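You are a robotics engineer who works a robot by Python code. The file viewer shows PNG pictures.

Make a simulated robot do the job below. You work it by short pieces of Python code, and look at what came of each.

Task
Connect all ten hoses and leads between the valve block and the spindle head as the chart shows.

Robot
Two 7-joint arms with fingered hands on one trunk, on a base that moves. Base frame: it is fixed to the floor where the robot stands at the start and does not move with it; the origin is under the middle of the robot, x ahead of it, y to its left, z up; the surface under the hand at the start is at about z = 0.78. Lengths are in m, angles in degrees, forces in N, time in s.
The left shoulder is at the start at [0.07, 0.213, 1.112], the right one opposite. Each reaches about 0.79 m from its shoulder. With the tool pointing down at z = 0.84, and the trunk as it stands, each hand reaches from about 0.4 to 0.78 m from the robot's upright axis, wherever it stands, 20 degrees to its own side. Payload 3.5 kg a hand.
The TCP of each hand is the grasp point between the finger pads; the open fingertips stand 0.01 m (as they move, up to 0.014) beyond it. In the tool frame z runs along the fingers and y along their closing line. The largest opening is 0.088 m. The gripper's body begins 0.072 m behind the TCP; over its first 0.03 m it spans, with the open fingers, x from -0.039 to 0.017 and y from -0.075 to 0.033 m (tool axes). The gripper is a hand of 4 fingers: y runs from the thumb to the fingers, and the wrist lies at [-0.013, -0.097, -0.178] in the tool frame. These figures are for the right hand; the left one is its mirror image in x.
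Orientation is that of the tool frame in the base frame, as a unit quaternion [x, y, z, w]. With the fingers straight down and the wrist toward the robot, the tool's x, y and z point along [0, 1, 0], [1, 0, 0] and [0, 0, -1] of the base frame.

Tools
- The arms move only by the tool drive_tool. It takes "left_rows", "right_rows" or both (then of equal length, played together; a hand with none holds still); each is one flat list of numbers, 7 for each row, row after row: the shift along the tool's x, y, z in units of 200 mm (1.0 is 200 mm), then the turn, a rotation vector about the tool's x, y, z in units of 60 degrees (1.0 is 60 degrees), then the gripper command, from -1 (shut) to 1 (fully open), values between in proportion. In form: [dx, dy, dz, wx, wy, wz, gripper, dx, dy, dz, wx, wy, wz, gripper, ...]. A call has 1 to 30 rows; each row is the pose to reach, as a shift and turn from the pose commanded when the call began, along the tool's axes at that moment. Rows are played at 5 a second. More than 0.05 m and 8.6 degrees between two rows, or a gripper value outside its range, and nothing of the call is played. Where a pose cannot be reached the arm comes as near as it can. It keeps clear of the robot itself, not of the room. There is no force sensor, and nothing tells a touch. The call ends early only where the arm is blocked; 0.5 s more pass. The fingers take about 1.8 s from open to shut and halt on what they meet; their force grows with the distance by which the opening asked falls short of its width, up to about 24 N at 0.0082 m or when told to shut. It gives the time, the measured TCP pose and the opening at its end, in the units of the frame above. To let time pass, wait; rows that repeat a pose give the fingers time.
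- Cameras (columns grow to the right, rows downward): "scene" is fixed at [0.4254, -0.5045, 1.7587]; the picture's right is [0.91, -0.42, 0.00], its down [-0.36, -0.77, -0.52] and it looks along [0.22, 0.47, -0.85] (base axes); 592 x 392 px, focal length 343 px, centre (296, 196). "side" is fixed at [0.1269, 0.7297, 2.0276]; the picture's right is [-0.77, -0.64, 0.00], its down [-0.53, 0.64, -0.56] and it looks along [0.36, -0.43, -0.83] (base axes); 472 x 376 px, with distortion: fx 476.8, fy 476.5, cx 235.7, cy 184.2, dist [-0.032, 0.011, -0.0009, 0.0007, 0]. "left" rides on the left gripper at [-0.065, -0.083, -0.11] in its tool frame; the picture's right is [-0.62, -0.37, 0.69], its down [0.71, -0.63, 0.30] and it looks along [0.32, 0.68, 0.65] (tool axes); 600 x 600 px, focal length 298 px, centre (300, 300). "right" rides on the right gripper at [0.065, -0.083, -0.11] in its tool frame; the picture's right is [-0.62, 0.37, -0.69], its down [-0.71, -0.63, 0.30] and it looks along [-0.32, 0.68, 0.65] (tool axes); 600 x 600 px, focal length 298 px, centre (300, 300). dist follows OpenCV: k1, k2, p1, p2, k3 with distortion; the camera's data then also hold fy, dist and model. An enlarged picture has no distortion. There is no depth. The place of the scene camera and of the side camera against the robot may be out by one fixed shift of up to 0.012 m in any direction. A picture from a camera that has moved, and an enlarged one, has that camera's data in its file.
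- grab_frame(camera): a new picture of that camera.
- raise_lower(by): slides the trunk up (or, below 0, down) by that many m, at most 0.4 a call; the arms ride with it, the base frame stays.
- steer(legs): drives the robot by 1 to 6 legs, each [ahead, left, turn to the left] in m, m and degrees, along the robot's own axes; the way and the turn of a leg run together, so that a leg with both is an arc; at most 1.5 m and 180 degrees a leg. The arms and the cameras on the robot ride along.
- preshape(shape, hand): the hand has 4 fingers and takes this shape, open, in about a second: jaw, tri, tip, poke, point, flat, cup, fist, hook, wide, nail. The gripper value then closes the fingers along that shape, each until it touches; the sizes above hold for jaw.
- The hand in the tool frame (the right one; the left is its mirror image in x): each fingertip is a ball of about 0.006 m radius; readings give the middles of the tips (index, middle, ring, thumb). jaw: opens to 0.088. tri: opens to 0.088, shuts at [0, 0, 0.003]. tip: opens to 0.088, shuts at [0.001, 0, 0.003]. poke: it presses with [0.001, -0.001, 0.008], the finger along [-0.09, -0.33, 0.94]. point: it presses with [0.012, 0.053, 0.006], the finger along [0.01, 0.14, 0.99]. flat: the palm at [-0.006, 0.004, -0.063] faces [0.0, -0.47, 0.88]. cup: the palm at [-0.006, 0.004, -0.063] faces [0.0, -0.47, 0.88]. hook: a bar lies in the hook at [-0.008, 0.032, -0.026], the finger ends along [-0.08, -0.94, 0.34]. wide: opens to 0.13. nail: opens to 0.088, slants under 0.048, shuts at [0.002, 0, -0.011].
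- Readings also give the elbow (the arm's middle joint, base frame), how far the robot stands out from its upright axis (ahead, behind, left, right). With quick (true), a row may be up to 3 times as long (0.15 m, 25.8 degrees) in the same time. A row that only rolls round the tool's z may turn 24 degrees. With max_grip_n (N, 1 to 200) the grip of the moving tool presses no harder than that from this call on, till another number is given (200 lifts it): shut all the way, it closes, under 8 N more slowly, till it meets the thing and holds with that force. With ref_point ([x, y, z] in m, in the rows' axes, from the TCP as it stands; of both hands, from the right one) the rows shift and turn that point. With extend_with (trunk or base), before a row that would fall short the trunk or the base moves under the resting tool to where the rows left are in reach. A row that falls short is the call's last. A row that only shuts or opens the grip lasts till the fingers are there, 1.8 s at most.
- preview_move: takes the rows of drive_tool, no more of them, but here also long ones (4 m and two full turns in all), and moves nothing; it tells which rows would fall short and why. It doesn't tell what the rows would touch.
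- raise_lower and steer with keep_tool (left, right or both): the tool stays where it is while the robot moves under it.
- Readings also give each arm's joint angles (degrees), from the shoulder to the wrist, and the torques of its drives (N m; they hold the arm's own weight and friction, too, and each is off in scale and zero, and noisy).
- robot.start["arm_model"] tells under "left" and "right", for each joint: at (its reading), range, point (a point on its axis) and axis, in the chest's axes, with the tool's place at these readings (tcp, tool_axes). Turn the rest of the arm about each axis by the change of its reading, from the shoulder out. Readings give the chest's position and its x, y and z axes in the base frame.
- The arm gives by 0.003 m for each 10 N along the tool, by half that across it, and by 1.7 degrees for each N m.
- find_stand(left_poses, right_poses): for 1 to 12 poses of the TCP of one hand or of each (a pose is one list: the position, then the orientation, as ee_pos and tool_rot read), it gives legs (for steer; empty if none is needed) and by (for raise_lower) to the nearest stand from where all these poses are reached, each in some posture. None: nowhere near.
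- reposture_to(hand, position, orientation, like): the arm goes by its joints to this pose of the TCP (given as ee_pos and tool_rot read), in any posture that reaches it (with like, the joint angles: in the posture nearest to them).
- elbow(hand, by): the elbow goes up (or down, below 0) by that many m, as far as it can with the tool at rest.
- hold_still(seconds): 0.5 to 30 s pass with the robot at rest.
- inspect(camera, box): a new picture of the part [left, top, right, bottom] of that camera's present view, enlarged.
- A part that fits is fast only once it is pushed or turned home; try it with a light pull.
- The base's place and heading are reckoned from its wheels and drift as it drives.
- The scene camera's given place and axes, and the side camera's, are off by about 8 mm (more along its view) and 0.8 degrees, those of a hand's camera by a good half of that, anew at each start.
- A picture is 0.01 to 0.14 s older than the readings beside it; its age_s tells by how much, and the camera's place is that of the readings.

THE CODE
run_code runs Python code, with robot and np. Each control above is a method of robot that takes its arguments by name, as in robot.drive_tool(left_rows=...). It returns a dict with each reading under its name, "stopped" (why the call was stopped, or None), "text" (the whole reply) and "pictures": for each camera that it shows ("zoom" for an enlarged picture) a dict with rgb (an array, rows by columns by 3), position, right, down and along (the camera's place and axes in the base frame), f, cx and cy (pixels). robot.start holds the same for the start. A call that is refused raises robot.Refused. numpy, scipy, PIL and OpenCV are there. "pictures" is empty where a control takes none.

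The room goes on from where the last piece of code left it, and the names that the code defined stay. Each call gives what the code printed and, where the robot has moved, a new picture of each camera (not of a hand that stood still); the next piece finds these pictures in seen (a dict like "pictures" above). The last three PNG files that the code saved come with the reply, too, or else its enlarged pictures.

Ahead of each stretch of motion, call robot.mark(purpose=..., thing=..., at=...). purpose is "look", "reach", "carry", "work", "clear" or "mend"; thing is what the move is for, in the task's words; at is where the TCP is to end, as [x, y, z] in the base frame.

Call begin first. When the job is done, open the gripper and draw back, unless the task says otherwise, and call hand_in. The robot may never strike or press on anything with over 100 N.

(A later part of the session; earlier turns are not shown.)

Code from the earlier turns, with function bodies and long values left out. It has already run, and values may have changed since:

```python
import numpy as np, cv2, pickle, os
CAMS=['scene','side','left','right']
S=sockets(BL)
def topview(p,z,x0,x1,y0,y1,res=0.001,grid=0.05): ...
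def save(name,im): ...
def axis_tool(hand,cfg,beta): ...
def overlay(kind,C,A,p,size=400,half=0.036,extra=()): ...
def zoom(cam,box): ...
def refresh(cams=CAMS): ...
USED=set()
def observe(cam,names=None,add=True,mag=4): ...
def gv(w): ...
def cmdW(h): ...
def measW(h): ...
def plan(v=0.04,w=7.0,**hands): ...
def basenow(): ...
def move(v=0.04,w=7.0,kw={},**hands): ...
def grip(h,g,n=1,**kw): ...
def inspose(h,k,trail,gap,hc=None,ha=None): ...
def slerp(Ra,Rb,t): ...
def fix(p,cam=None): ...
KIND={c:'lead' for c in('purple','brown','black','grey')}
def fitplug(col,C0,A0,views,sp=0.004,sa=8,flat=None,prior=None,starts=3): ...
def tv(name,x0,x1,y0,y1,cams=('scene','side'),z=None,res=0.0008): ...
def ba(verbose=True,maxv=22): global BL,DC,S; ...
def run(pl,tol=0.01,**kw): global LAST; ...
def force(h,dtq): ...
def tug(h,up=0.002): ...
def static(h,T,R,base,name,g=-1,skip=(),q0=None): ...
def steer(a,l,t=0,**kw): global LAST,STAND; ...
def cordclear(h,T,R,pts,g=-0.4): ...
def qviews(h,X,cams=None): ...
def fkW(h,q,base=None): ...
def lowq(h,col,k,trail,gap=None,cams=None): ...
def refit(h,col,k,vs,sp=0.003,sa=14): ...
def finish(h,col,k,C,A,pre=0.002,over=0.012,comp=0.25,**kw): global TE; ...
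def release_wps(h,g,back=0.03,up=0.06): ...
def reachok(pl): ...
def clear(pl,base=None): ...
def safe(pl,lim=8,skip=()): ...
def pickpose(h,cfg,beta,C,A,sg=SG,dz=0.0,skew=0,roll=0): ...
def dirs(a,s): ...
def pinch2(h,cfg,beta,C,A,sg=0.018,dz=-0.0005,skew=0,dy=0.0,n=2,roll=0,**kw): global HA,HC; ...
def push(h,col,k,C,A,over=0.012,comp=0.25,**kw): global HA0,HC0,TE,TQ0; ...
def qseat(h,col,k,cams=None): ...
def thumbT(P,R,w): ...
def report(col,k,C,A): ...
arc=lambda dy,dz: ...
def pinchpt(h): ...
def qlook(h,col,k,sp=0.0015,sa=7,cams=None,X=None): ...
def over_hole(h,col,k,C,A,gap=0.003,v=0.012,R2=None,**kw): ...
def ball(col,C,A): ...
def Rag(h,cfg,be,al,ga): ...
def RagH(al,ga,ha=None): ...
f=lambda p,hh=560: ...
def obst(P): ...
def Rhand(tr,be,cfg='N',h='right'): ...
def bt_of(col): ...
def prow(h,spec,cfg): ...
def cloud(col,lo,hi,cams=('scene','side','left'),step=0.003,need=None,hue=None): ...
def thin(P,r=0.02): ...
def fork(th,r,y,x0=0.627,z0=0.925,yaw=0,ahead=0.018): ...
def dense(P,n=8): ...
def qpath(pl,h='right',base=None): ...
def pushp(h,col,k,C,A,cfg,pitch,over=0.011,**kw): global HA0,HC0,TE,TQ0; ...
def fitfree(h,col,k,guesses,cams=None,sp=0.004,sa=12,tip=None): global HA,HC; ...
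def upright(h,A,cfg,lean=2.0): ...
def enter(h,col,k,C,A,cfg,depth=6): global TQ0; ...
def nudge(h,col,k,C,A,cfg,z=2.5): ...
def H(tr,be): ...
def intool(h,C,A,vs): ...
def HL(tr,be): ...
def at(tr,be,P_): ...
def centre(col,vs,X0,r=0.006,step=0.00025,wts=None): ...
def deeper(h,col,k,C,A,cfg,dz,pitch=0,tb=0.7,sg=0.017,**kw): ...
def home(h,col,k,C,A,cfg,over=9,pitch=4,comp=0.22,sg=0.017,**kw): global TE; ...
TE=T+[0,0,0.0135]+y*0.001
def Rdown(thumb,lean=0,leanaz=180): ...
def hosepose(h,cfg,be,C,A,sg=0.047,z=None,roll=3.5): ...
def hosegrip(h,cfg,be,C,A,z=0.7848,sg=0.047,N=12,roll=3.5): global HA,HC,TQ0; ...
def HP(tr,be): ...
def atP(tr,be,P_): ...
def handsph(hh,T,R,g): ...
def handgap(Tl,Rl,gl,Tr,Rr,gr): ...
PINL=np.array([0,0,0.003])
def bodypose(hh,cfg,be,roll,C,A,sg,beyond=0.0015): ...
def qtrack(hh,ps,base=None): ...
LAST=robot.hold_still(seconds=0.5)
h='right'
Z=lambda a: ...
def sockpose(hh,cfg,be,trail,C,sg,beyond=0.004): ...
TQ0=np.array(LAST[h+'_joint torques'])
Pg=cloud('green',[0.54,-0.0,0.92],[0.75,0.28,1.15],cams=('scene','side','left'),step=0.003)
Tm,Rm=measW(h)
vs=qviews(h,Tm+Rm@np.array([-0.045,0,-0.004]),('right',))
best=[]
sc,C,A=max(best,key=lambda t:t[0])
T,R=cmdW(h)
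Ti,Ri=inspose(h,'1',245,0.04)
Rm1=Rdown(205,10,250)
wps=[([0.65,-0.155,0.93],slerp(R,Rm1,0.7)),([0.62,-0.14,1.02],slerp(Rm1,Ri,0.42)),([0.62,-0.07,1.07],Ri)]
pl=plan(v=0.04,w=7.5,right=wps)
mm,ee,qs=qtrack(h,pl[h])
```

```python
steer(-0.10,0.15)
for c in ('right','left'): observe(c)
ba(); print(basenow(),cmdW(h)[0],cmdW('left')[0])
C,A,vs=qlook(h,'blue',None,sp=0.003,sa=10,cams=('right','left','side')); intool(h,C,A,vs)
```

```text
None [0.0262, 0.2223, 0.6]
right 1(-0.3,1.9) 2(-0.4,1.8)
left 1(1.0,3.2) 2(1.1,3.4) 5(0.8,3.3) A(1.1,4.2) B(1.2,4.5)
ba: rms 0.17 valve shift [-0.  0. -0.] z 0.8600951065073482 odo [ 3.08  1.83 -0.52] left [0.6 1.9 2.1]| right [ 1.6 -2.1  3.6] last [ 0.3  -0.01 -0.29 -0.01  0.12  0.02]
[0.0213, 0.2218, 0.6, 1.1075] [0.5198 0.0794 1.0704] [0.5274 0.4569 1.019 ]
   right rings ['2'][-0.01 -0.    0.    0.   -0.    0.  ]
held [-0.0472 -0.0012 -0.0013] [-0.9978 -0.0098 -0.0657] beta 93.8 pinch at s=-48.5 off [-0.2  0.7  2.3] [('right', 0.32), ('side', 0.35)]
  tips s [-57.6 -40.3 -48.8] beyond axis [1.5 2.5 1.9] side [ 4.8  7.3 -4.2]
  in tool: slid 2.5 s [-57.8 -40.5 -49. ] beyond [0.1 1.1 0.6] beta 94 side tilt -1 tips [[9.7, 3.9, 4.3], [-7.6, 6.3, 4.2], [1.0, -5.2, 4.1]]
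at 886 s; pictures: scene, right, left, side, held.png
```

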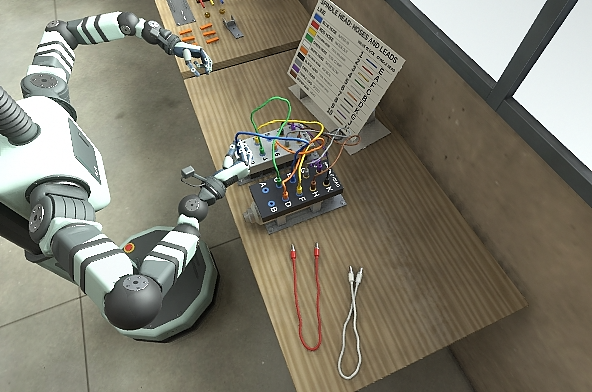

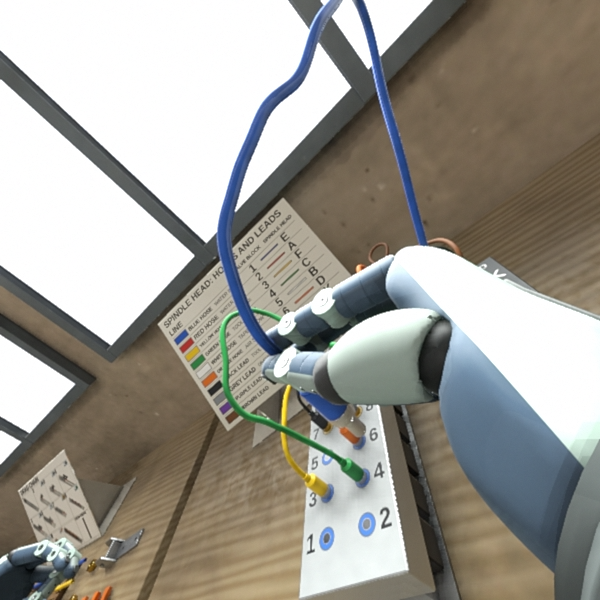

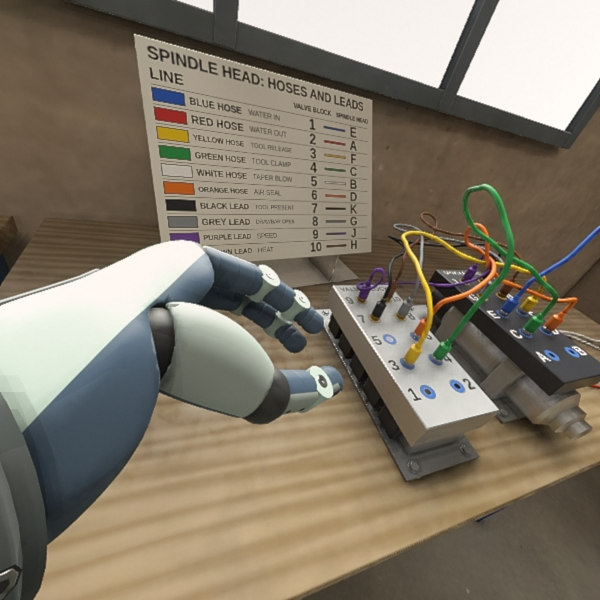

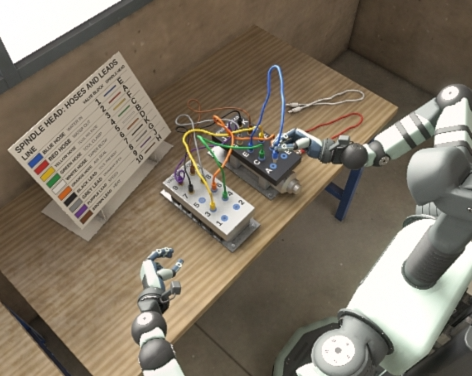

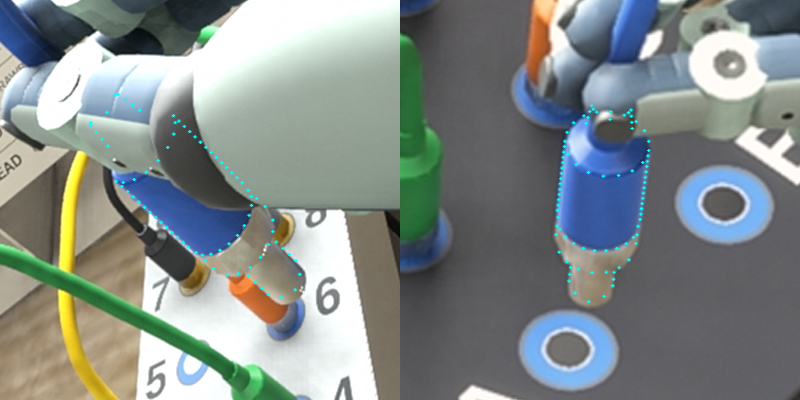

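```python
Ti,Ri=inspose(h,'1',238,0.031); T,R=cmdW(h)
pl=plan(v=0.03,w=5,right=[([0.55,0.205,1.02],slerp(R,Ri,0.7)),(Ti,Ri,None,0.025)])
if safe(pl) and run(pl):
    C,A,vs=qlook(h,'blue','1',sp=0.003,sa=8,cams=('right','left','side')); report('blue','1',C,A)
```

```text
right 10 rows; margin (8, 0) err 0.0000 end q [ 55.  31.  79. 109. -61.  37. -52.] {'valve': (34.7, 'edge', 9), 'p4': (30.5, 'rpip', 9)}
right t=888.1 at [0.5668 0.2338 0.9386] off [-0.1  0.3  0.3] 0.3 deg open 0.0 q [ 68.  27.  60. 108. -73.  43. -46.] cz 1.1085
   right rings ['1'][-0.88 -0.41  0.37  0.08 -0.11  0.03]
   left rings ['1', '2', '5'][-0.13  0.29  0.5  -0.07 -0.03  0.05]
held [-0.0471 -0.0016 -0.0005] [-0.9987 -0.017  -0.0479] beta 92.7 pinch at s=-48.3 off [-0.1  0.7  2.4] [('right', 0.31), ('left', 0.39), ('side', 0.2)]
  tip - socket [ 0.1  1.1 17.1] shoulder - socket [ 0.1  0.8 31.1] tilt [0.2 1.1]
  tips s [-57.4 -40.1 -48.5] beyond axis [2.3 3.  2.5] side [ 4.3  6.9 -4.7]
  ball [0.1 1.1] bottom 15.0 lean 1.1
at 888 s; pictures: scene, right, side, held.png
```

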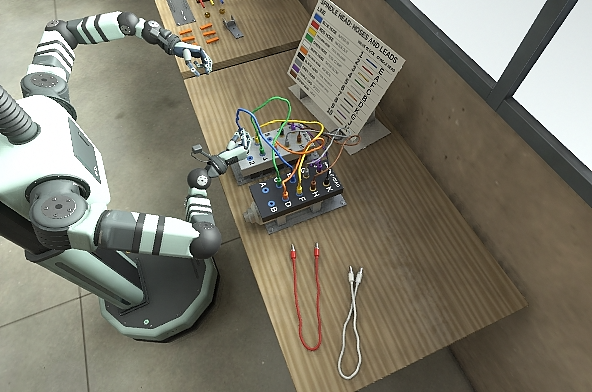

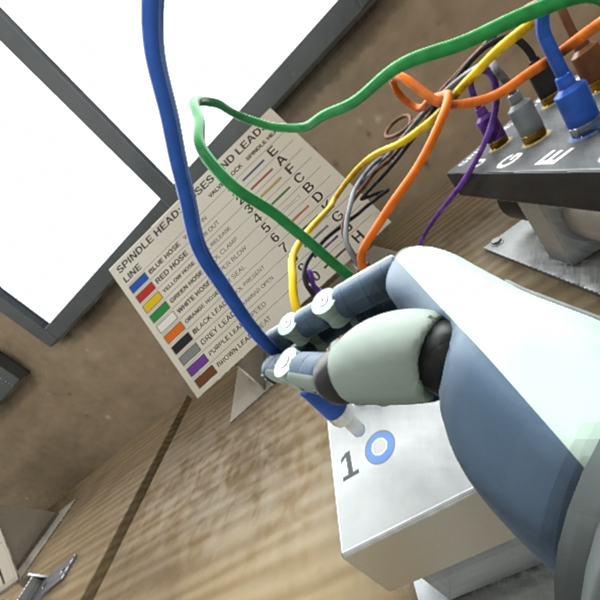

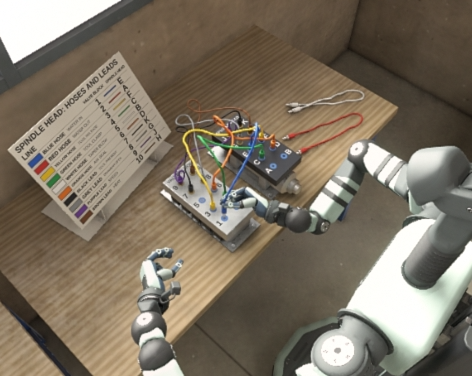

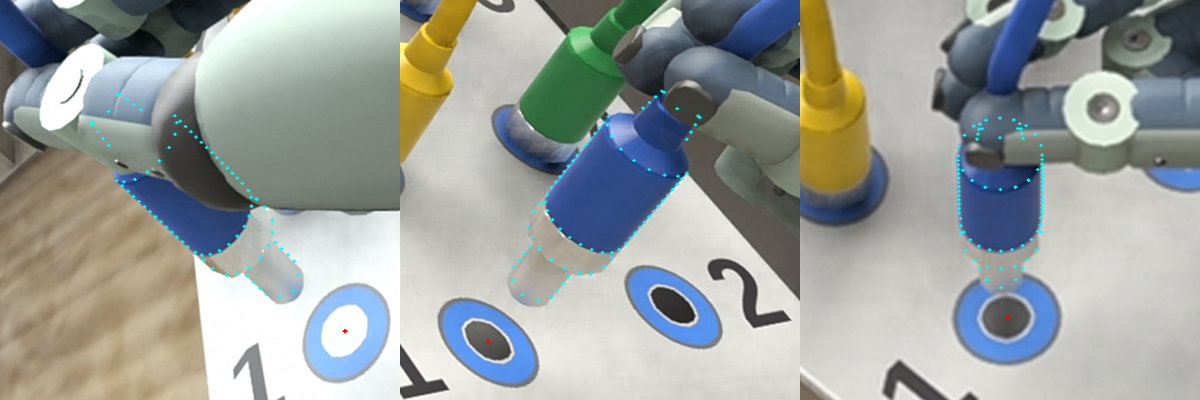

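```python
def insert(h,col,k,C,A,cfg,cams=('right','left','side'),p1=2,sg=0.046,first=True):
    if first:
        over_hole(h,col,k,C,A,gap=0.003); C,A,vs=qlook(h,col,k,sa=5,cams=cams); report(col,k,C,A)
    b=(ball(col,C,A)-S[k])*1000
    if 1.4<np.linalg.norm(b[:2])<6 and b[2]-4>0.8:
        nudge(h,col,k,C,A,cfg); C,A,vs=qlook(h,col,k,sa=5,cams=cams); report(col,k,C,A); b=(ball(col,C,A)-S[k])*1000
    if np.linalg.norm(b[:2])>1.4: return C,A,False
    enter(h,col,k,C,A,cfg,7); C,A,vs=qlook(h,col,k,sa=5,cams=cams); report(col,k,C,A); b=(ball(col,C,A)-S[k])*1000
    if not(b[2]-4<-3.5 and np.linalg.norm(b[:2])<1.5 and -A[2]>np.cos(np.radians(6))): return C,A,False
    deeper(h,col,k,C,A,cfg,7,pitch=p1,tb=0,sg=sg); C,A,vs=qlook(h,col,k,sa=5,cams=cams); report(col,k,C,A)
    return C,A,True
C,A,ok=insert(h,'blue','1',C,A,'N',p1=3,sg=0.048); print(ok)
```

```text
right 3 rows; margin (17, 0) err 0.0000 end q [ 54.  31.  78. 108. -62.  35. -52.] {'valve': (22.7, 'edge', 2), 'p3': (34.0, 'itip', 2), 'p4': (28.1, 'rpip', 2)}
right t=888.9 at [0.5671 0.2325 0.9275] off [0.3 0.1 1.2] 0.3 deg open 0.0 q [ 67.  27.  60. 106. -74.  42. -45.] cz 1.1085
   right rings ['1'][-0.92 -0.42  0.33  0.07 -0.1   0.03]
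   left rings ['1', '2', '5'][-0.07  0.27  0.44 -0.07 -0.04  0.04]
held [-0.0461 -0.0006 -0.0006] [-0.9986 -0.0151 -0.05  ] beta 92.9 pinch at s=-47.3 off [-0.1 -0.1  2.5] [('right', 0.34), ('left', 0.35), ('side', 0.21)]
  tip - socket [ 0.7 -0.6  6.1] shoulder - socket [ 0.6 -0.9 20.1] tilt [0.2 0.9]
  tips s [-57.3 -40.  -48.5] beyond axis [2.4 3.2 2.6] side [ 4.   6.5 -5. ]
  ball [ 0.7 -0.7] bottom 4.0 lean 1.0
right t=890.5 at [0.5669 0.2321 0.9171] off [ 0.8 -1.   1.8] 0.3 deg open 0.0 q [ 64.  27.  63. 105. -72.  40. -46.] cz 1.1057
force [-0.1 -0.1  3.2]
   right rings ['1'][-1.02 -1.34  0.46  0.15 -0.11  0.02]
   left rings ['1', '2', '5'][-0.02  0.26  0.37 -0.08 -0.05  0.04]
held [-0.0448 -0.0007 -0.0004] [-0.9983 -0.007  -0.0584] beta 93.3 pinch at s=-45.2 off [-0.1  0.2  2. ] [('right', 0.36), ('left', 0.4), ('side', 0.21)]
  tip - socket [ 0.1  0.  -3.5] shoulder - socket [-0.  -0.1 10.5] tilt [0.4 0.3]
  tips s [-54.9 -39.3 -47. ] beyond axis [0.8 2.1 1.8] side [ 5.9  7.9 -4.2]
  ball [0.1 0. ] bottom -5.6 lean 0.4
right t=892.6 at [0.5672 0.2328 0.9124] off [ 0.8 -0.6  4. ] 0.4 deg open 0.0 q [ 65.  28.  62. 106. -70.  42. -46.] cz 1.1058
force [0.8 0.9 5.8]
   right rings ['1'][-0.6   0.89 -0.17 -0.1  -0.06  0.04]
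   left rings ['1', '2', '5'][ 0.13 -0.17 -0.87 -0.01  0.04 -0.05]
held [-0.0421 -0.0007  0.0015] [-1.     -0.0042 -0.0072] beta 90.4 pinch at s=-42.9 off [-0.   0.9  2.4] [('right', 0.37), ('left', 0.39), ('side', 0.19)]
  tip - socket [ 0.2 -0.1 -7.7] shoulder - socket [ 0.1 -0.1  6.3] tilt [0.5 0.1]
  tips s [-54.2 -39.4 -46.9] beyond axis [1.9 2.  2.7] side [ 5.8  8.1 -3.3]
  ball [ 0.2 -0.1] bottom -9.8 lean 0.5
True
at 893 s; pictures: scene, right, side, held.png
```

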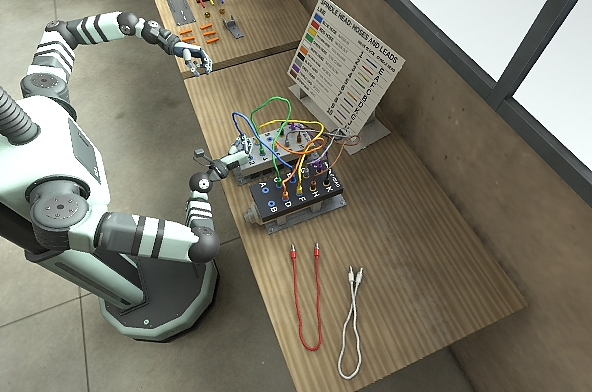

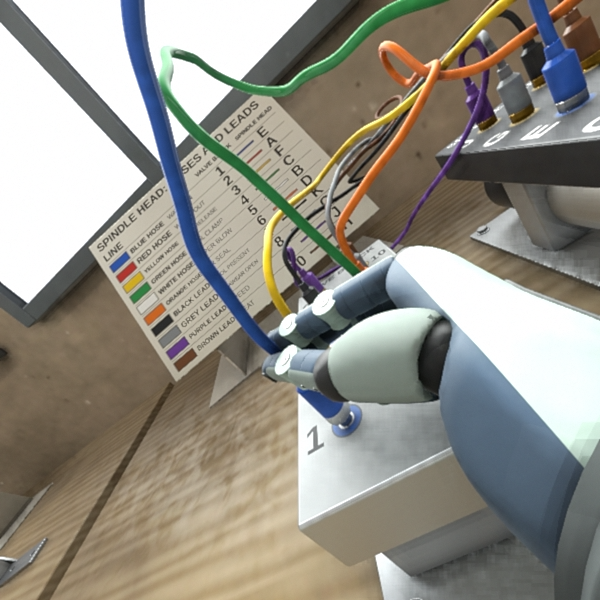

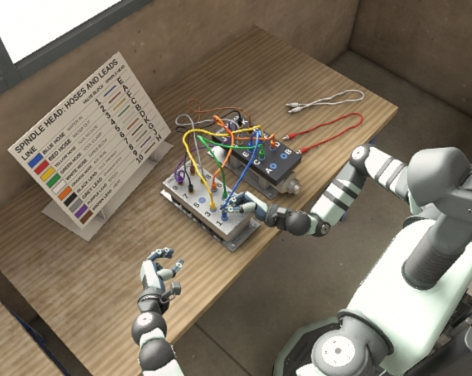

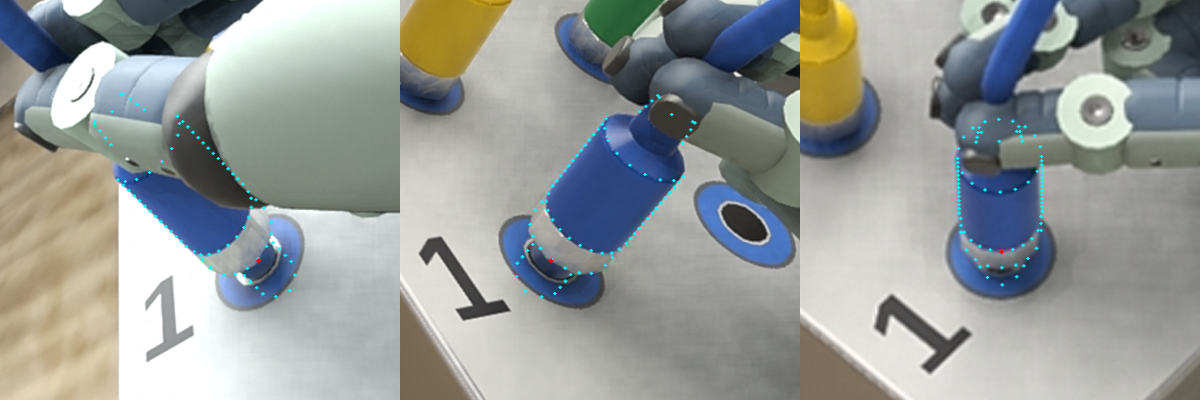

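```python
home(h,'blue','1',C,A,'N',over=7.5,pitch=5,comp=0.05,sg=0.035,max_grip_n=16)
C,A,vs=qseat(h,'blue','1',cams=('left','right','side'))
if (C-S['1'])[2]<0.0012:
    robot.mark(purpose='work',thing='light pull on blue hose plug in 1',at=[float(x) for x in TE])
    tug(h,0.002); C,A,vs=qseat(h,'blue','1',cams=('left','right','side'))
```

```text
right t=893.9 at [0.5675 0.2349 0.9028] off [1.2 1.1 7.4] 1.0 deg open 0.0 q [ 65.  29.  64. 107. -65.  44. -47.] cz 1.1069
force [ 2.3  1.6 13. ]
   left rings ['1', '5'][ 0.14 -0.05 -0.95  0.    0.03 -0.09]
   right rings []
seat blue 1 gap -0.3 xy [ 0.1 -0.3] top leans [ 0.9 -2.7] [('left', 0.34), ('right', 0.15), ('side', 0.17)]
right t=895.2 at [0.5684 0.233  0.9081] off [ 1.8 -0.6  0.2] 0.3 deg open 0.0 q [ 66.  30.  64. 109. -65.  46. -48.] cz 1.107
force on hand [3.9 2.1 0.2]
   left rings ['1', '2', '5'][-0.33 -0.18 -0.65  0.   -0.12 -0.04]
   right rings ['1'][-0.86 -0.39  0.22  0.06 -0.09  0.02]
seat blue 1 gap 0.5 xy [ 0.  -0.1] top leans [-0.5 -0.6] [('left', 0.36), ('right', 0.32), ('side', 0.19)]
at 896 s; pictures: scene, right, side, seat.png
```

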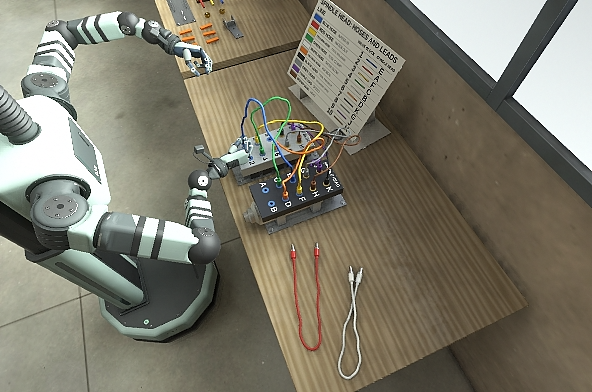

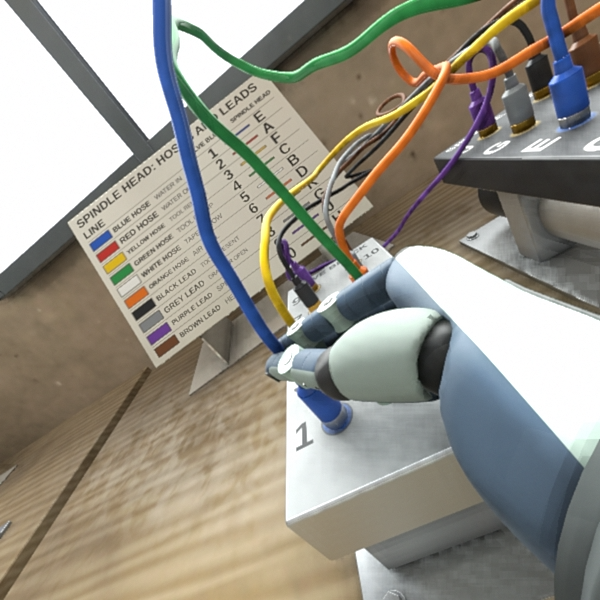

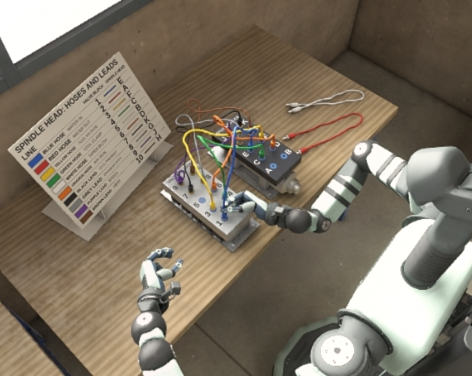

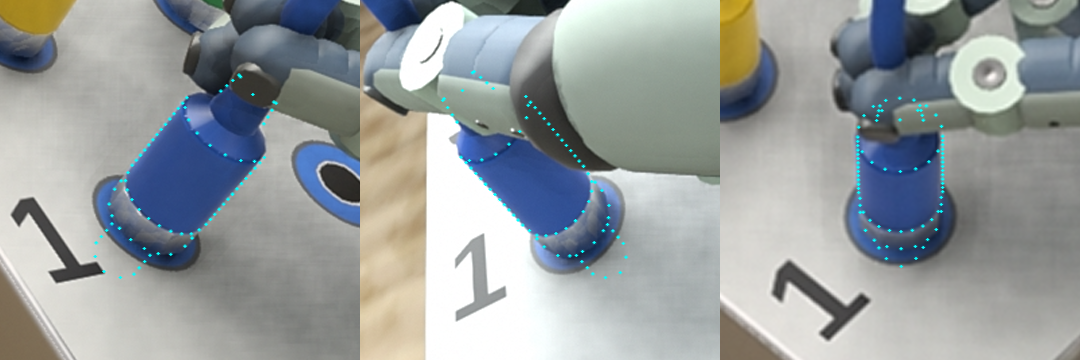

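```python
USED.add('1'); refresh(CAMS)
tv('tvA',0.40,0.80,-0.60,-0.10,cams=('scene','side'),res=0.0007)
ha=axis_tool('left','N',78); hc=PINL+0.046*ha; qL=np.array([60,15,100,92,0,50,-30.])
for B in ([0.0,-0.12],[0.0,-0.04],[-0.05,-0.08]):
    for tr in (170,185,200):
        static('left',*inspose('left','B',tr,0,hc,ha),B+[0,1.106],'B %s %d'%(B,tr),q0=qL)
    for ta in (200,240):
        static('right',[0.50,-0.03,1.19],Rdown(ta,10),B+[0,1.106],'  hold %d'%ta,q0=np.array([110,30,60,90,20,-50,-90.]))
    static('right',[0.53,-0.565,0.785],Rdown(240),B+[0,1.106],'  U',q0=np.array([110,30,30,90,0,-20,-90.]))
```

```text
B [0.0, -0.12] 170     [ 88  22  60 114 -22 114   4] e 0.009 m 0 {}
B [0.0, -0.12] 185     [ 76  16  78 104  -7 114   8] e 0.074 m 0 {}
B [0.0, -0.12] 200     [ 73   7  83  91  -7 114   7] e 0.129 m 0 {}
  hold 200             [150  -3  70  77  61 -21 -21] e 0.000 m 20 {}
  hold 240             [144   6  71  75  44 -34 -58] e 0.000 m 26 {}
  U                    [102  52  21  55  -8 -55 -99] e 0.000 m 53 {}
B [0.0, -0.04] 170     [ 80   9  71 102 -14 114   3] e 0.025 m 0 {}
B [0.0, -0.04] 185     [ 74   1  81  90  -5 114   7] e 0.080 m 0 {}
B [0.0, -0.04] 200     [ 71  -9  84  73  -6 114   6] e 0.116 m 0 {}
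  hold 200             [151  12  70  91  61 -17 -24] e 0.000 m 19 {}
  hold 240             [145  19  70  85  47 -34 -63] e 0.000 m 25 {}
  U                    [  73   44   48    5    0  -84 -109] e 0.008 m 3 {}
B [-0.05, -0.08] 170   [ 83  14  66  97 -26 110  -6] e 0.000 m 5 {}
B [-0.05, -0.08] 185   [ 77   7  78  85 -14 114   0] e 0.028 m 0 {}
B [-0.05, -0.08] 200   [ 73  -3  84  67  -9 114   3] e 0.064 m 0 {}
  hold 200             [147   0  65  72  57 -22 -29] e 0.000 m 23 {}
  hold 240             [141   6  63  67  40 -40 -65] e 0.000 m 29 {}
  U                    [  73   38   48    3   -1  -81 -104] e 0.021 m 1 {}
at 896 s; pictures: tvA.png
```

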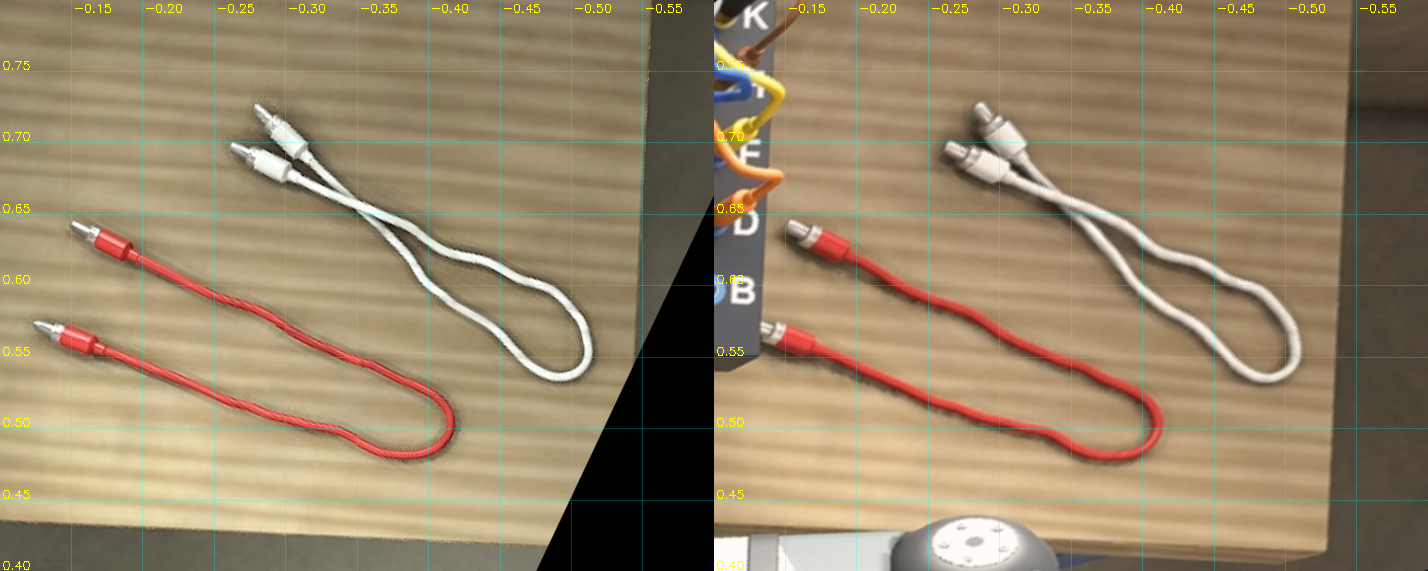

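```python
for B in ([0.0,-0.11],[0.0,-0.04],[0.0,0.05]):
    for k,trs in (('B',(120,135)),('A',(120,135)),('2',(145,155))):
        for tr in trs: static('left',*inspose('left',k,tr,0,hc,ha),B+[0,1.106],'%s %s %d'%(k,B,tr),q0=qL)
for B in ([0.0,-0.04],[0.08,0.0],[0.1,0.1]):
    for tr in (75,90,105): static('left',*inspose('left','5',tr,0,hc,ha),B+[0,1.106],'5 %s %d'%(B,tr),q0=qL)
```

```text
B [0.0, -0.11] 120     [ 60  56  91 121 -22  39 -33] e 0.000 m 23 {}
B [0.0, -0.11] 135     [ 59  44  82 122 -59  59 -61] e 0.000 m 22 {}
A [0.0, -0.11] 120     [ 59  64  93 120 -18  31 -29] e 0.000 m 24 {}
A [0.0, -0.11] 135     [ 60  55  84 124 -45  53 -47] e 0.000 m 20 {}
2 [0.0, -0.11] 145     [ 55  73  85 116 -40  39 -31] e 0.000 m 28 {'p1': (6, 'mpip')}
2 [0.0, -0.11] 155     [ 57  66  80 117 -58  53 -44] e 0.000 m 26 {'p1': (13, 'mpip')}
B [0.0, -0.04] 120     [ 62  43  87 118 -29  49 -39] e 0.000 m 26 {}
B [0.0, -0.04] 135     [ 54  26  87 115 -75  61 -81] e 0.000 m 9 {}
A [0.0, -0.04] 120     [ 61  52  90 120 -23  42 -35] e 0.000 m 24 {}
A [0.0, -0.04] 135     [ 59  39  83 120 -63  60 -66] e 0.000 m 21 {}
2 [0.0, -0.04] 145     [ 55  62  82 119 -53  49 -46] e 0.000 m 25 {'p1': (6, 'mpip')}
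2 [0.0, -0.04] 155     [ 34  48 107 118 -71  53 -77] e 0.000 m 13 {'p1': (13, 'mpip')}
B [0.0, 0.05] 120      [ 66  25  82 109 -37  58 -43] e 0.000 m 35 {}
B [0.0, 0.05] 135      [ 89   9  54 106 -45  86 -19] e 0.000 m 29 {}
A [0.0, 0.05] 120      [ 64  35  85 114 -32  53 -41] e 0.000 m 30 {}
A [0.0, 0.05] 135      [ 95  15  46 112 -49  84 -15] e 0.000 m 31 {}
2 [0.0, 0.05] 145      [ 38  40 102 117 -67  52 -78] e 0.000 m 17 {'p1': (6, 'mpip')}
2 [0.0, 0.05] 155      [103  20  26 117 -43  96  11] e 0.000 m 19 {'p1': (13, 'mpip')}
5 [0.0, -0.04] 75      [ 72  34  88  20   0 -79 -24] e 0.024 m 18 {'p7': (17, 'mpip')}
5 [0.0, -0.04] 90      [ 68  46  98  43   6 -54 -29] e 0.000 m 41 {'p3': (21, 'tip')}
5 [0.0, -0.04] 105     [ 62  57  99  69  -4 -26 -21] e 0.000 m 48 {'p3': (15, 'tip')}
5 [0.08, 0.0] 75       [ 67  55  96  62  11 -58 -34] e 0.000 m 51 {'p7': (17, 'mpip')}
5 [0.08, 0.0] 90       [ 61  64  98  81  -2 -35 -26] e 0.000 m 49 {'p3': (21, 'tip')}
5 [0.08, 0.0] 105      [ 58  70  96  96 -11 -12 -23] e 0.000 m 48 {'p3': (15, 'tip')}
5 [0.1, 0.1] 75        [ 64  54  97  81   7 -39 -31] e 0.000 m 50 {'p7': (17, 'mpip')}
5 [0.1, 0.1] 90        [ 60  61  96  97  -3 -16 -27] e 0.000 m 47 {'p3': (21, 'tip')}
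5 [0.1, 0.1] 105       [ 58  64  93 108 -13   6 -28] e 0.000 m 36 {'p3': (15, 'tip')}
at 896 s; pictures: none, as the robot has not moved
```

```python
T,R=cmdW(h); g=gv(0.018)
run({h:[(T+[0,0,z],R,-1) for z in (0.002,0.004,0.004)]}); print('pull',np.round(force(h,np.array(LAST[h+'_joint torques'])-TQ0),1))
C,A,vs=qseat(h,'blue','1',cams=('left','right'))
Pb=cloud('blue',[0.50,0.0,0.94],[0.70,0.28,1.18],cams=('scene','side','left'),step=0.003); print(np.round(thin(Pb,0.035),3))
Rv=Rdown(240,5); T0=T-[0,0,0.006]
wps=[(T0,R,-1,0.005),(T0+[0,0,0.004]-0.001*R[:,2],R,g,0.02),(T0-0.03*R[:,2]+[-0.005,0,0.01],R,g,0.02),([0.52,0.16,0.98],slerp(R,Rv,0.12),g),([0.52,0.02,1.01],slerp(R,Rv,0.55),g),([0.55,-0.17,0.93],Rv,g)]
Tl,Rl=cmdW('left'); wl=[([0.44,0.46,1.02],HL(115,72),g)]
pl=plan(right=wps,left=wl); print([cordclear(h,a,b,np.vstack([Pg,Pb]),c) for a,b,c in pl[h]])
okk=safe(pl)
```

```text
right t=896.2 at [0.5673 0.2323 0.9092] off [ 0.7 -1.3 -2.7] 0.3 deg open 0.0 q [ 66.  30.  64. 110. -64.  46. -48.] cz 1.1092
pull [ 5.   2.7 -5.7]
   left rings ['2', '5'][-0.12  0.   -0.32 -0.    0.01  0.05]
   right rings []
seat blue 1 gap 0.2 xy [ 0.2 -0.4] top leans [-0.2 -1.1] [('left', 0.38), ('right', 0.32)]
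[[0.57  0.227 0.967]
 [0.573 0.203 1.019]
 [0.578 0.178 1.068]
 [0.578 0.186 1.042]
 [0.611 0.068 1.046]
 [0.605 0.097 1.077]
 [0.622 0.043 1.009]
 [0.628 0.048 0.986]
 [0.636 0.024 0.982]
 [0.642 0.027 0.959]
 [0.645 0.02  0.949]]
[{}, {}, {}, {}, {}, {}, {}, {}, {}, {}, {}, {}, {}, {}, {}, {}, {}, {}, {}, {}, {}, {}, {}, {}]
right 24 rows; margin (11, 7) err 0.0000 end q [ 120.   65.   56.   75.   53.  -40. -129.] {'valve': (8.1, 'edge', 2), 'p3': (23.3, 'itip', 3), 'p4': (25.4, 'mpip', 1), 'p1': (-3.7, 'ttip', 2)}
left 24 rows; margin (0, 21) err 0.0144 end q [ 85. 109.  84. 144.   6.  11. -17.] {}
UNSAFE right p1 -3.7 ttip row 2
left hand would fall short: row 23, 24 (row 23: joint 4 at its end (1 is at the shoulder); short by 0.003 m and 1.0 degrees; the last pose is in reach with the trunk moved by 0.05 m; with extend_with the robot looks for a place from which the rows are in reach)
at 896 s; pictures: scene, side, seat.png
```

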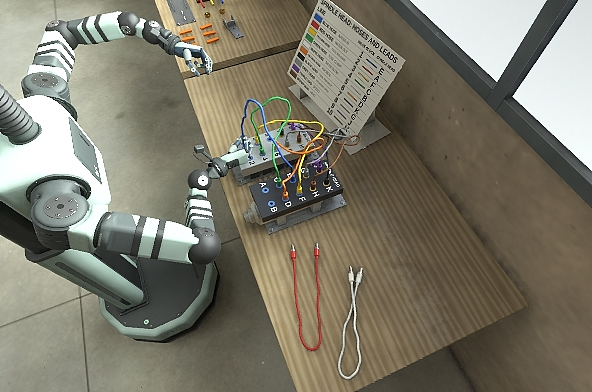

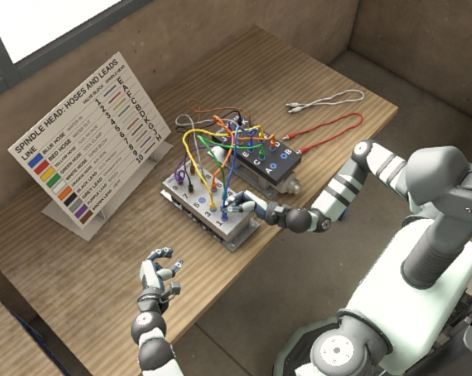

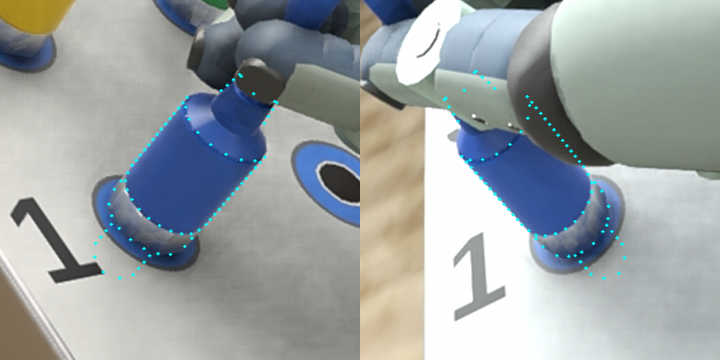

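```python
T0=T+[0,0,0.0005]
wps=[(T0,R,-1,0.005),(T0-0.001*R[:,2],R,g,0.02),(T0-0.03*R[:,2]+[-0.005,0,0.005],R,g,0.02),([0.52,0.16,0.98],slerp(R,Rv,0.12),g),([0.52,0.02,1.01],slerp(R,Rv,0.55),g),([0.55,-0.16,0.93],Rv,g)]
wl=[([0.49,0.46,1.02],HL(100,70),g)]
pl=plan(right=wps,left=wl)
if safe(pl,skip=('p1',)):
    robot.mark(purpose='clear',thing='blue hose plug in 1',at=[0.55,-0.16,0.93])
    if run(pl):
        robot.mark(purpose='reach',thing='white hose bend',at=[0.55,-0.505,0.79])
        steer(-0.015,-0.335)
        for c in ('right','left'): observe(c)
        ba(); print(basenow(),cmdW(h)[0],cmdW('left')[0])
```

```text
right 23 rows; margin (11, 6) err 0.0000 end q [ 120.   66.   56.   78.   52.  -38. -127.] {'valve': (14.6, 'edge', 1), 'p3': (23.2, 'itip', 2), 'p4': (25.5, 'mpip', 1), 'p1': (-0.1, 'ttip', 1)}
left 23 rows; margin (19, 20) err 0.0000 end q [ 89.  95.  86. 125.  12. -10. -18.] {}
right t=901.9 at [ 0.551  -0.1612  0.9293] off [ 1.  -1.2 -0.7] 0.2 deg open 0.0183 q [ 130.   64.   40.   80.   42.  -41. -120.] cz 1.1059
left t=901.9 at [0.4887 0.4599 1.0209] off [-1.3 -0.1  0.9] 0.2 deg open 0.0177 q [ 60.  96. 113. 126.   9. -11. -17.] cz 1.1059
None [0.008, -0.1149, 0.2]
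right 
left B(-1.4,2.0)
ba: rms 0.17 valve shift [ 0. -0. -0.] z 0.860095106417031 odo [ 3.08  1.83 -0.52] left [0.6 1.9 2.1]| right [ 1.6 -2.1  3.6] last [ 0.3  -0.01 -0.29 -0.01  0.12  0.02]
[0.008199999999999999, -0.1163, 0.2, 1.1064] [ 0.5344 -0.502   0.9281] [0.4761 0.1217 1.0207]
at 905 s; pictures: scene, right, left, side, 2886_zoom.png, 2887_zoom.png, 2888_zoom.png
```

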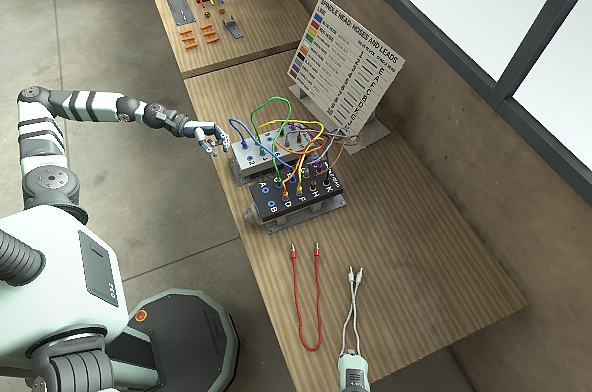

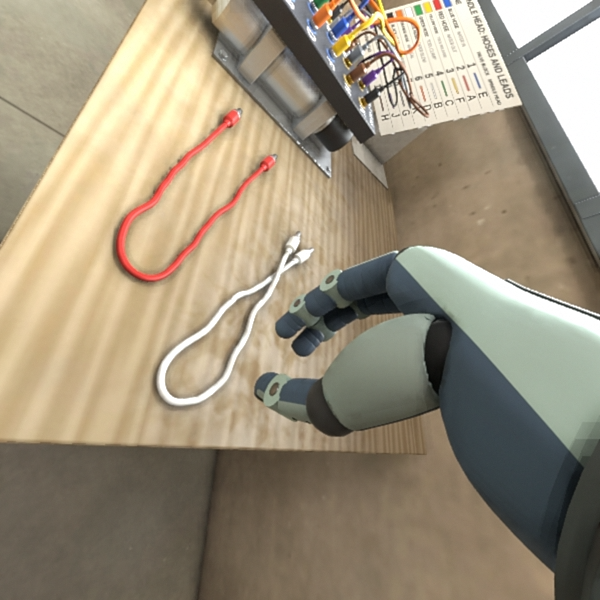

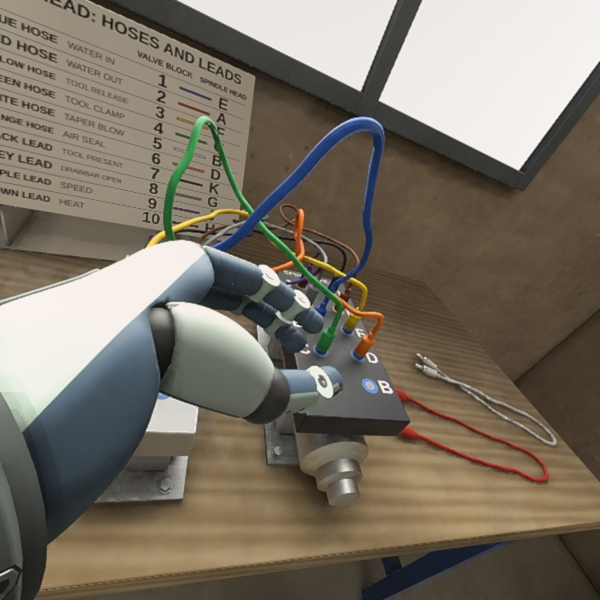

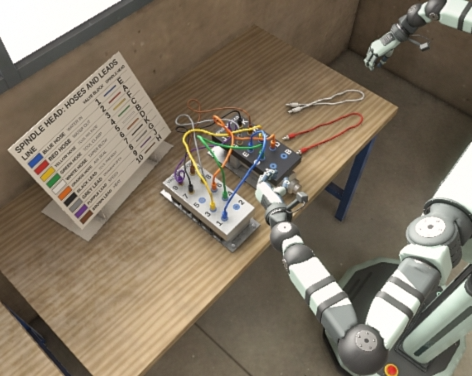

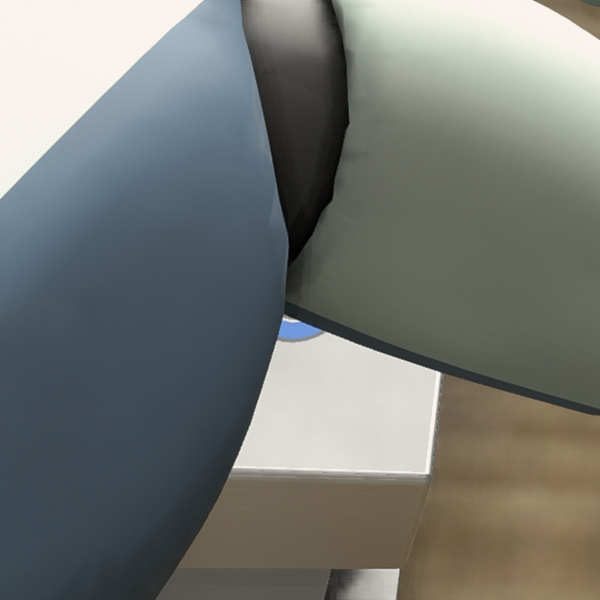

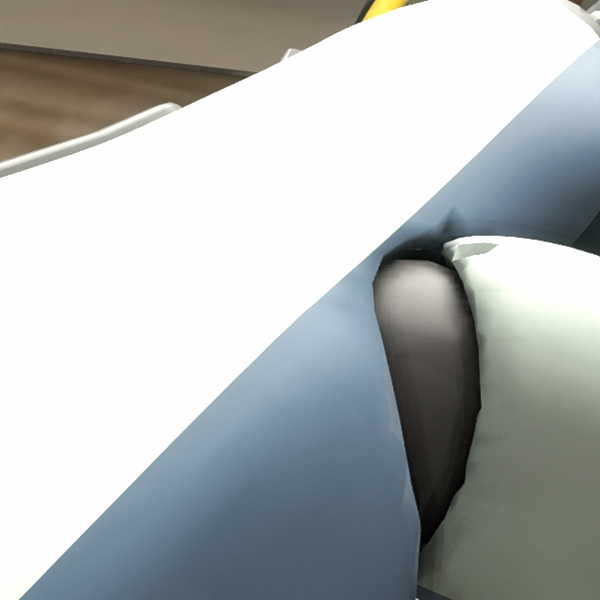

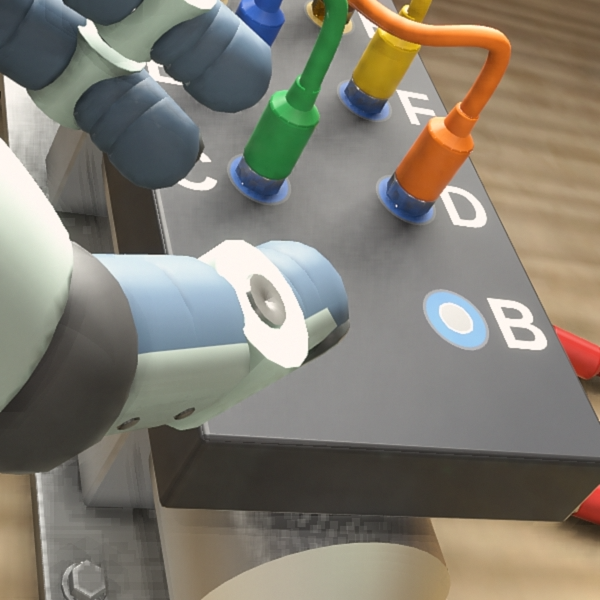

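```python
p=fix(zoom('right',[100,280,300,480])); save('t',np.hstack([topview(p,0.783,0.48,0.63,-0.58,-0.43,0.0003),topview(p,0.7797,0.48,0.63,-0.58,-0.43,0.0003)]))
Pb=cloud('blue',[0.45,0.0,0.94],[0.70,0.28,1.18],cams=('scene','side','left'),step=0.003); print(np.round(thin(Pb,0.035),3))
```

```text
[[0.526 0.133 1.104]
 [0.531 0.152 1.065]
 [0.534 0.081 1.05 ]
 [0.539 0.163 1.039]
 [0.573 0.059 1.018]
 [0.609 0.029 1.013]
 [0.631 0.023 0.982]
 [0.641 0.025 0.961]]
at 905 s; pictures: t.png
```

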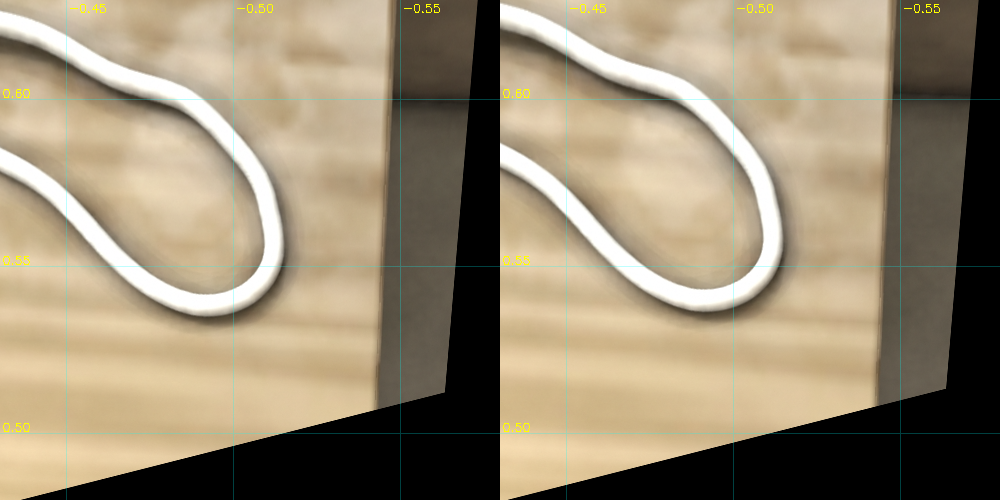

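```python
Ru=Rdown(238,0); g=gv(0.018); P0=np.array([0.544,-0.504,0.7897]); P1=np.array([0.522,-0.574,0.7897])
pl=plan(v=0.03,right=[(P0+[0,0,0.025],Ru,g),(P0,Ru,g,0.012)])
if safe(pl,skip=('table',)) and run(pl):
    robot.mark(purpose='work',thing='white hose bend, slid over the table edge',at=[float(x) for x in P1])
    pl=plan(v=0.018,right=[(P1,Ru,g)])
    if safe(pl,skip=('table',)): run(pl)
refresh(CAMS); Tm,Rm=measW(h); print(Tm+np.array(LAST[h+'_fingertips'])[[0,1,3]]@Rm.T)
p=fix(zoom('right',[190,270,390,470])); save('t',np.hstack([cv2.resize(p['rgb'],(500,500)),topview(p,0.783,0.47,0.59,-0.62,-0.50,0.00024)]))
```

```text
right 7 rows; margin (43, 0) err 0.0000 end q [ 104.   56.   38.   69.   18.  -42. -112.] {'table': (0.8, 'itip', 6)}
right t=906.4 at [ 0.5451 -0.5025  0.7911] off [1.1 1.5 1.4] 0.2 deg open 0.018 q [ 104.   57.   41.   69.   22.  -41. -115.] cz 1.1064
right 6 rows; margin (55, 4) err 0.0000 end q [ 104.   58.   33.   59.   15.  -52. -116.] {'table': (0.8, 'itip', 0)}
right t=908.8 at [ 0.5231 -0.5734  0.791 ] off [1.1 0.6 1.3] 0.2 deg open 0.0174 q [ 104.   60.   36.   60.   19.  -52. -120.] cz 1.1064
[[ 0.5254 -0.5563  0.7869]
 [ 0.5362 -0.5642  0.7885]
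 [ 0.5147 -0.5876  0.7882]]
at 909 s; pictures: scene, right, side, t.png
```

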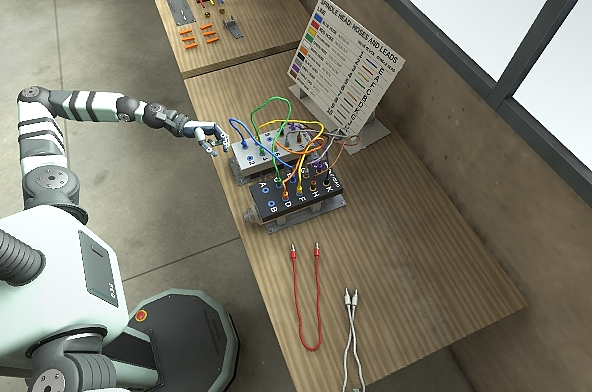

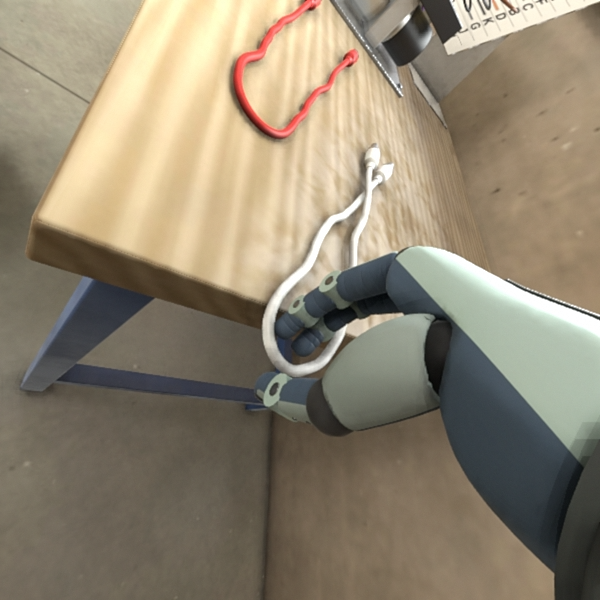

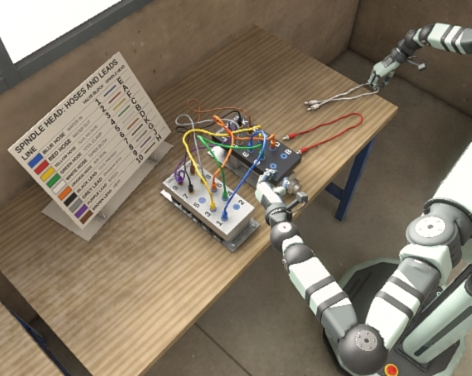

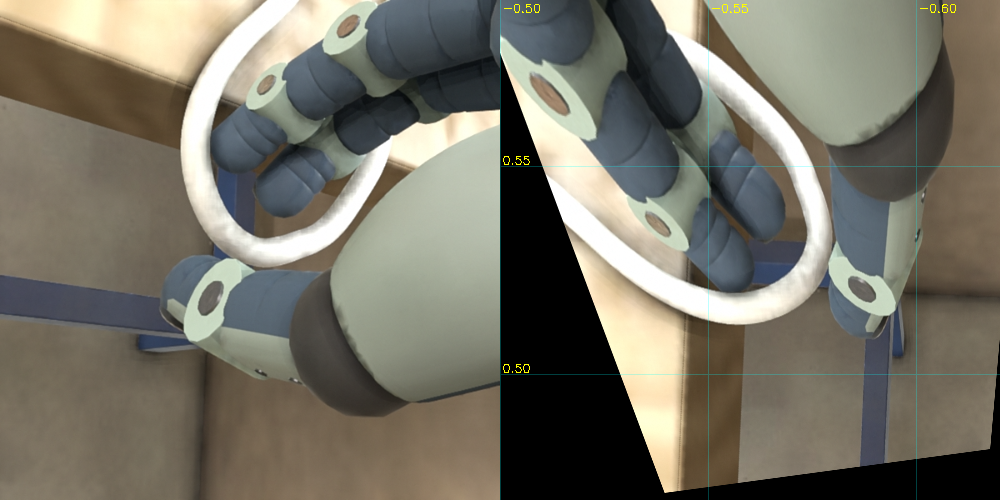

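```python
T,R=cmdW(h); tq=np.array(LAST[h+'_joint torques'])
robot.mark(purpose='reach',thing='white hose bend',at=[float(x) for x in T+[0,0,-0.009]])
ok=move(v=0.008,right=[(T+[-0.001,-0.0015,-0.0095],R)]); print(np.round(force(h,np.array(LAST[h+'_joint torques'])-tq),1))
if ok:
    grip(h,-1,2,max_grip_n=12); print(np.round(np.array(LAST[h+'_fingertips'])[[0,1,3]]*1000,1).tolist())
    T,R=cmdW(h); robot.mark(purpose='carry',thing='white hose, to hang by socket B',at=[0.50,-0.08,1.19])
    move(v=0.025,right=[(T+[0,0.002,0.03],R),(T+[0.02,0.05,0.11],R)]); print(np.round(np.array(LAST[h+'_fingertips'])[[0,1,3]]*1000,1).tolist())
```

```text
right t=909.7 at [ 0.5219 -0.5744  0.7808] off [0.9 1.1 0.6] 0.3 deg open 0.0174 q [ 102.   59.   37.   58.   18.  -52. -120.] cz 1.1064
[ 0.1 -0.1  0.1]
right t=911.0 at [ 0.5219 -0.5744  0.7811] off [0.9 1.1 0.9] 0.2 deg open 0.0001 q [ 102.   59.   37.   58.   18.  -52. -120.] cz 1.1064
[[8.2, 4.4, 4.0], [-7.1, 5.9, 5.4], [-0.1, -10.6, 4.0]]
right t=913.5 at [ 0.5421 -0.5247  0.8919] off [1.1 0.9 1.7] 0.2 deg open 0.0001 q [ 122.   58.   37.   70.   36.  -48. -119.] cz 1.1093
[[7.3, 3.5, 3.8], [-4.7, 5.2, 4.8], [0.3, -8.8, 4.4]]
at 914 s; pictures: scene, right, side
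```

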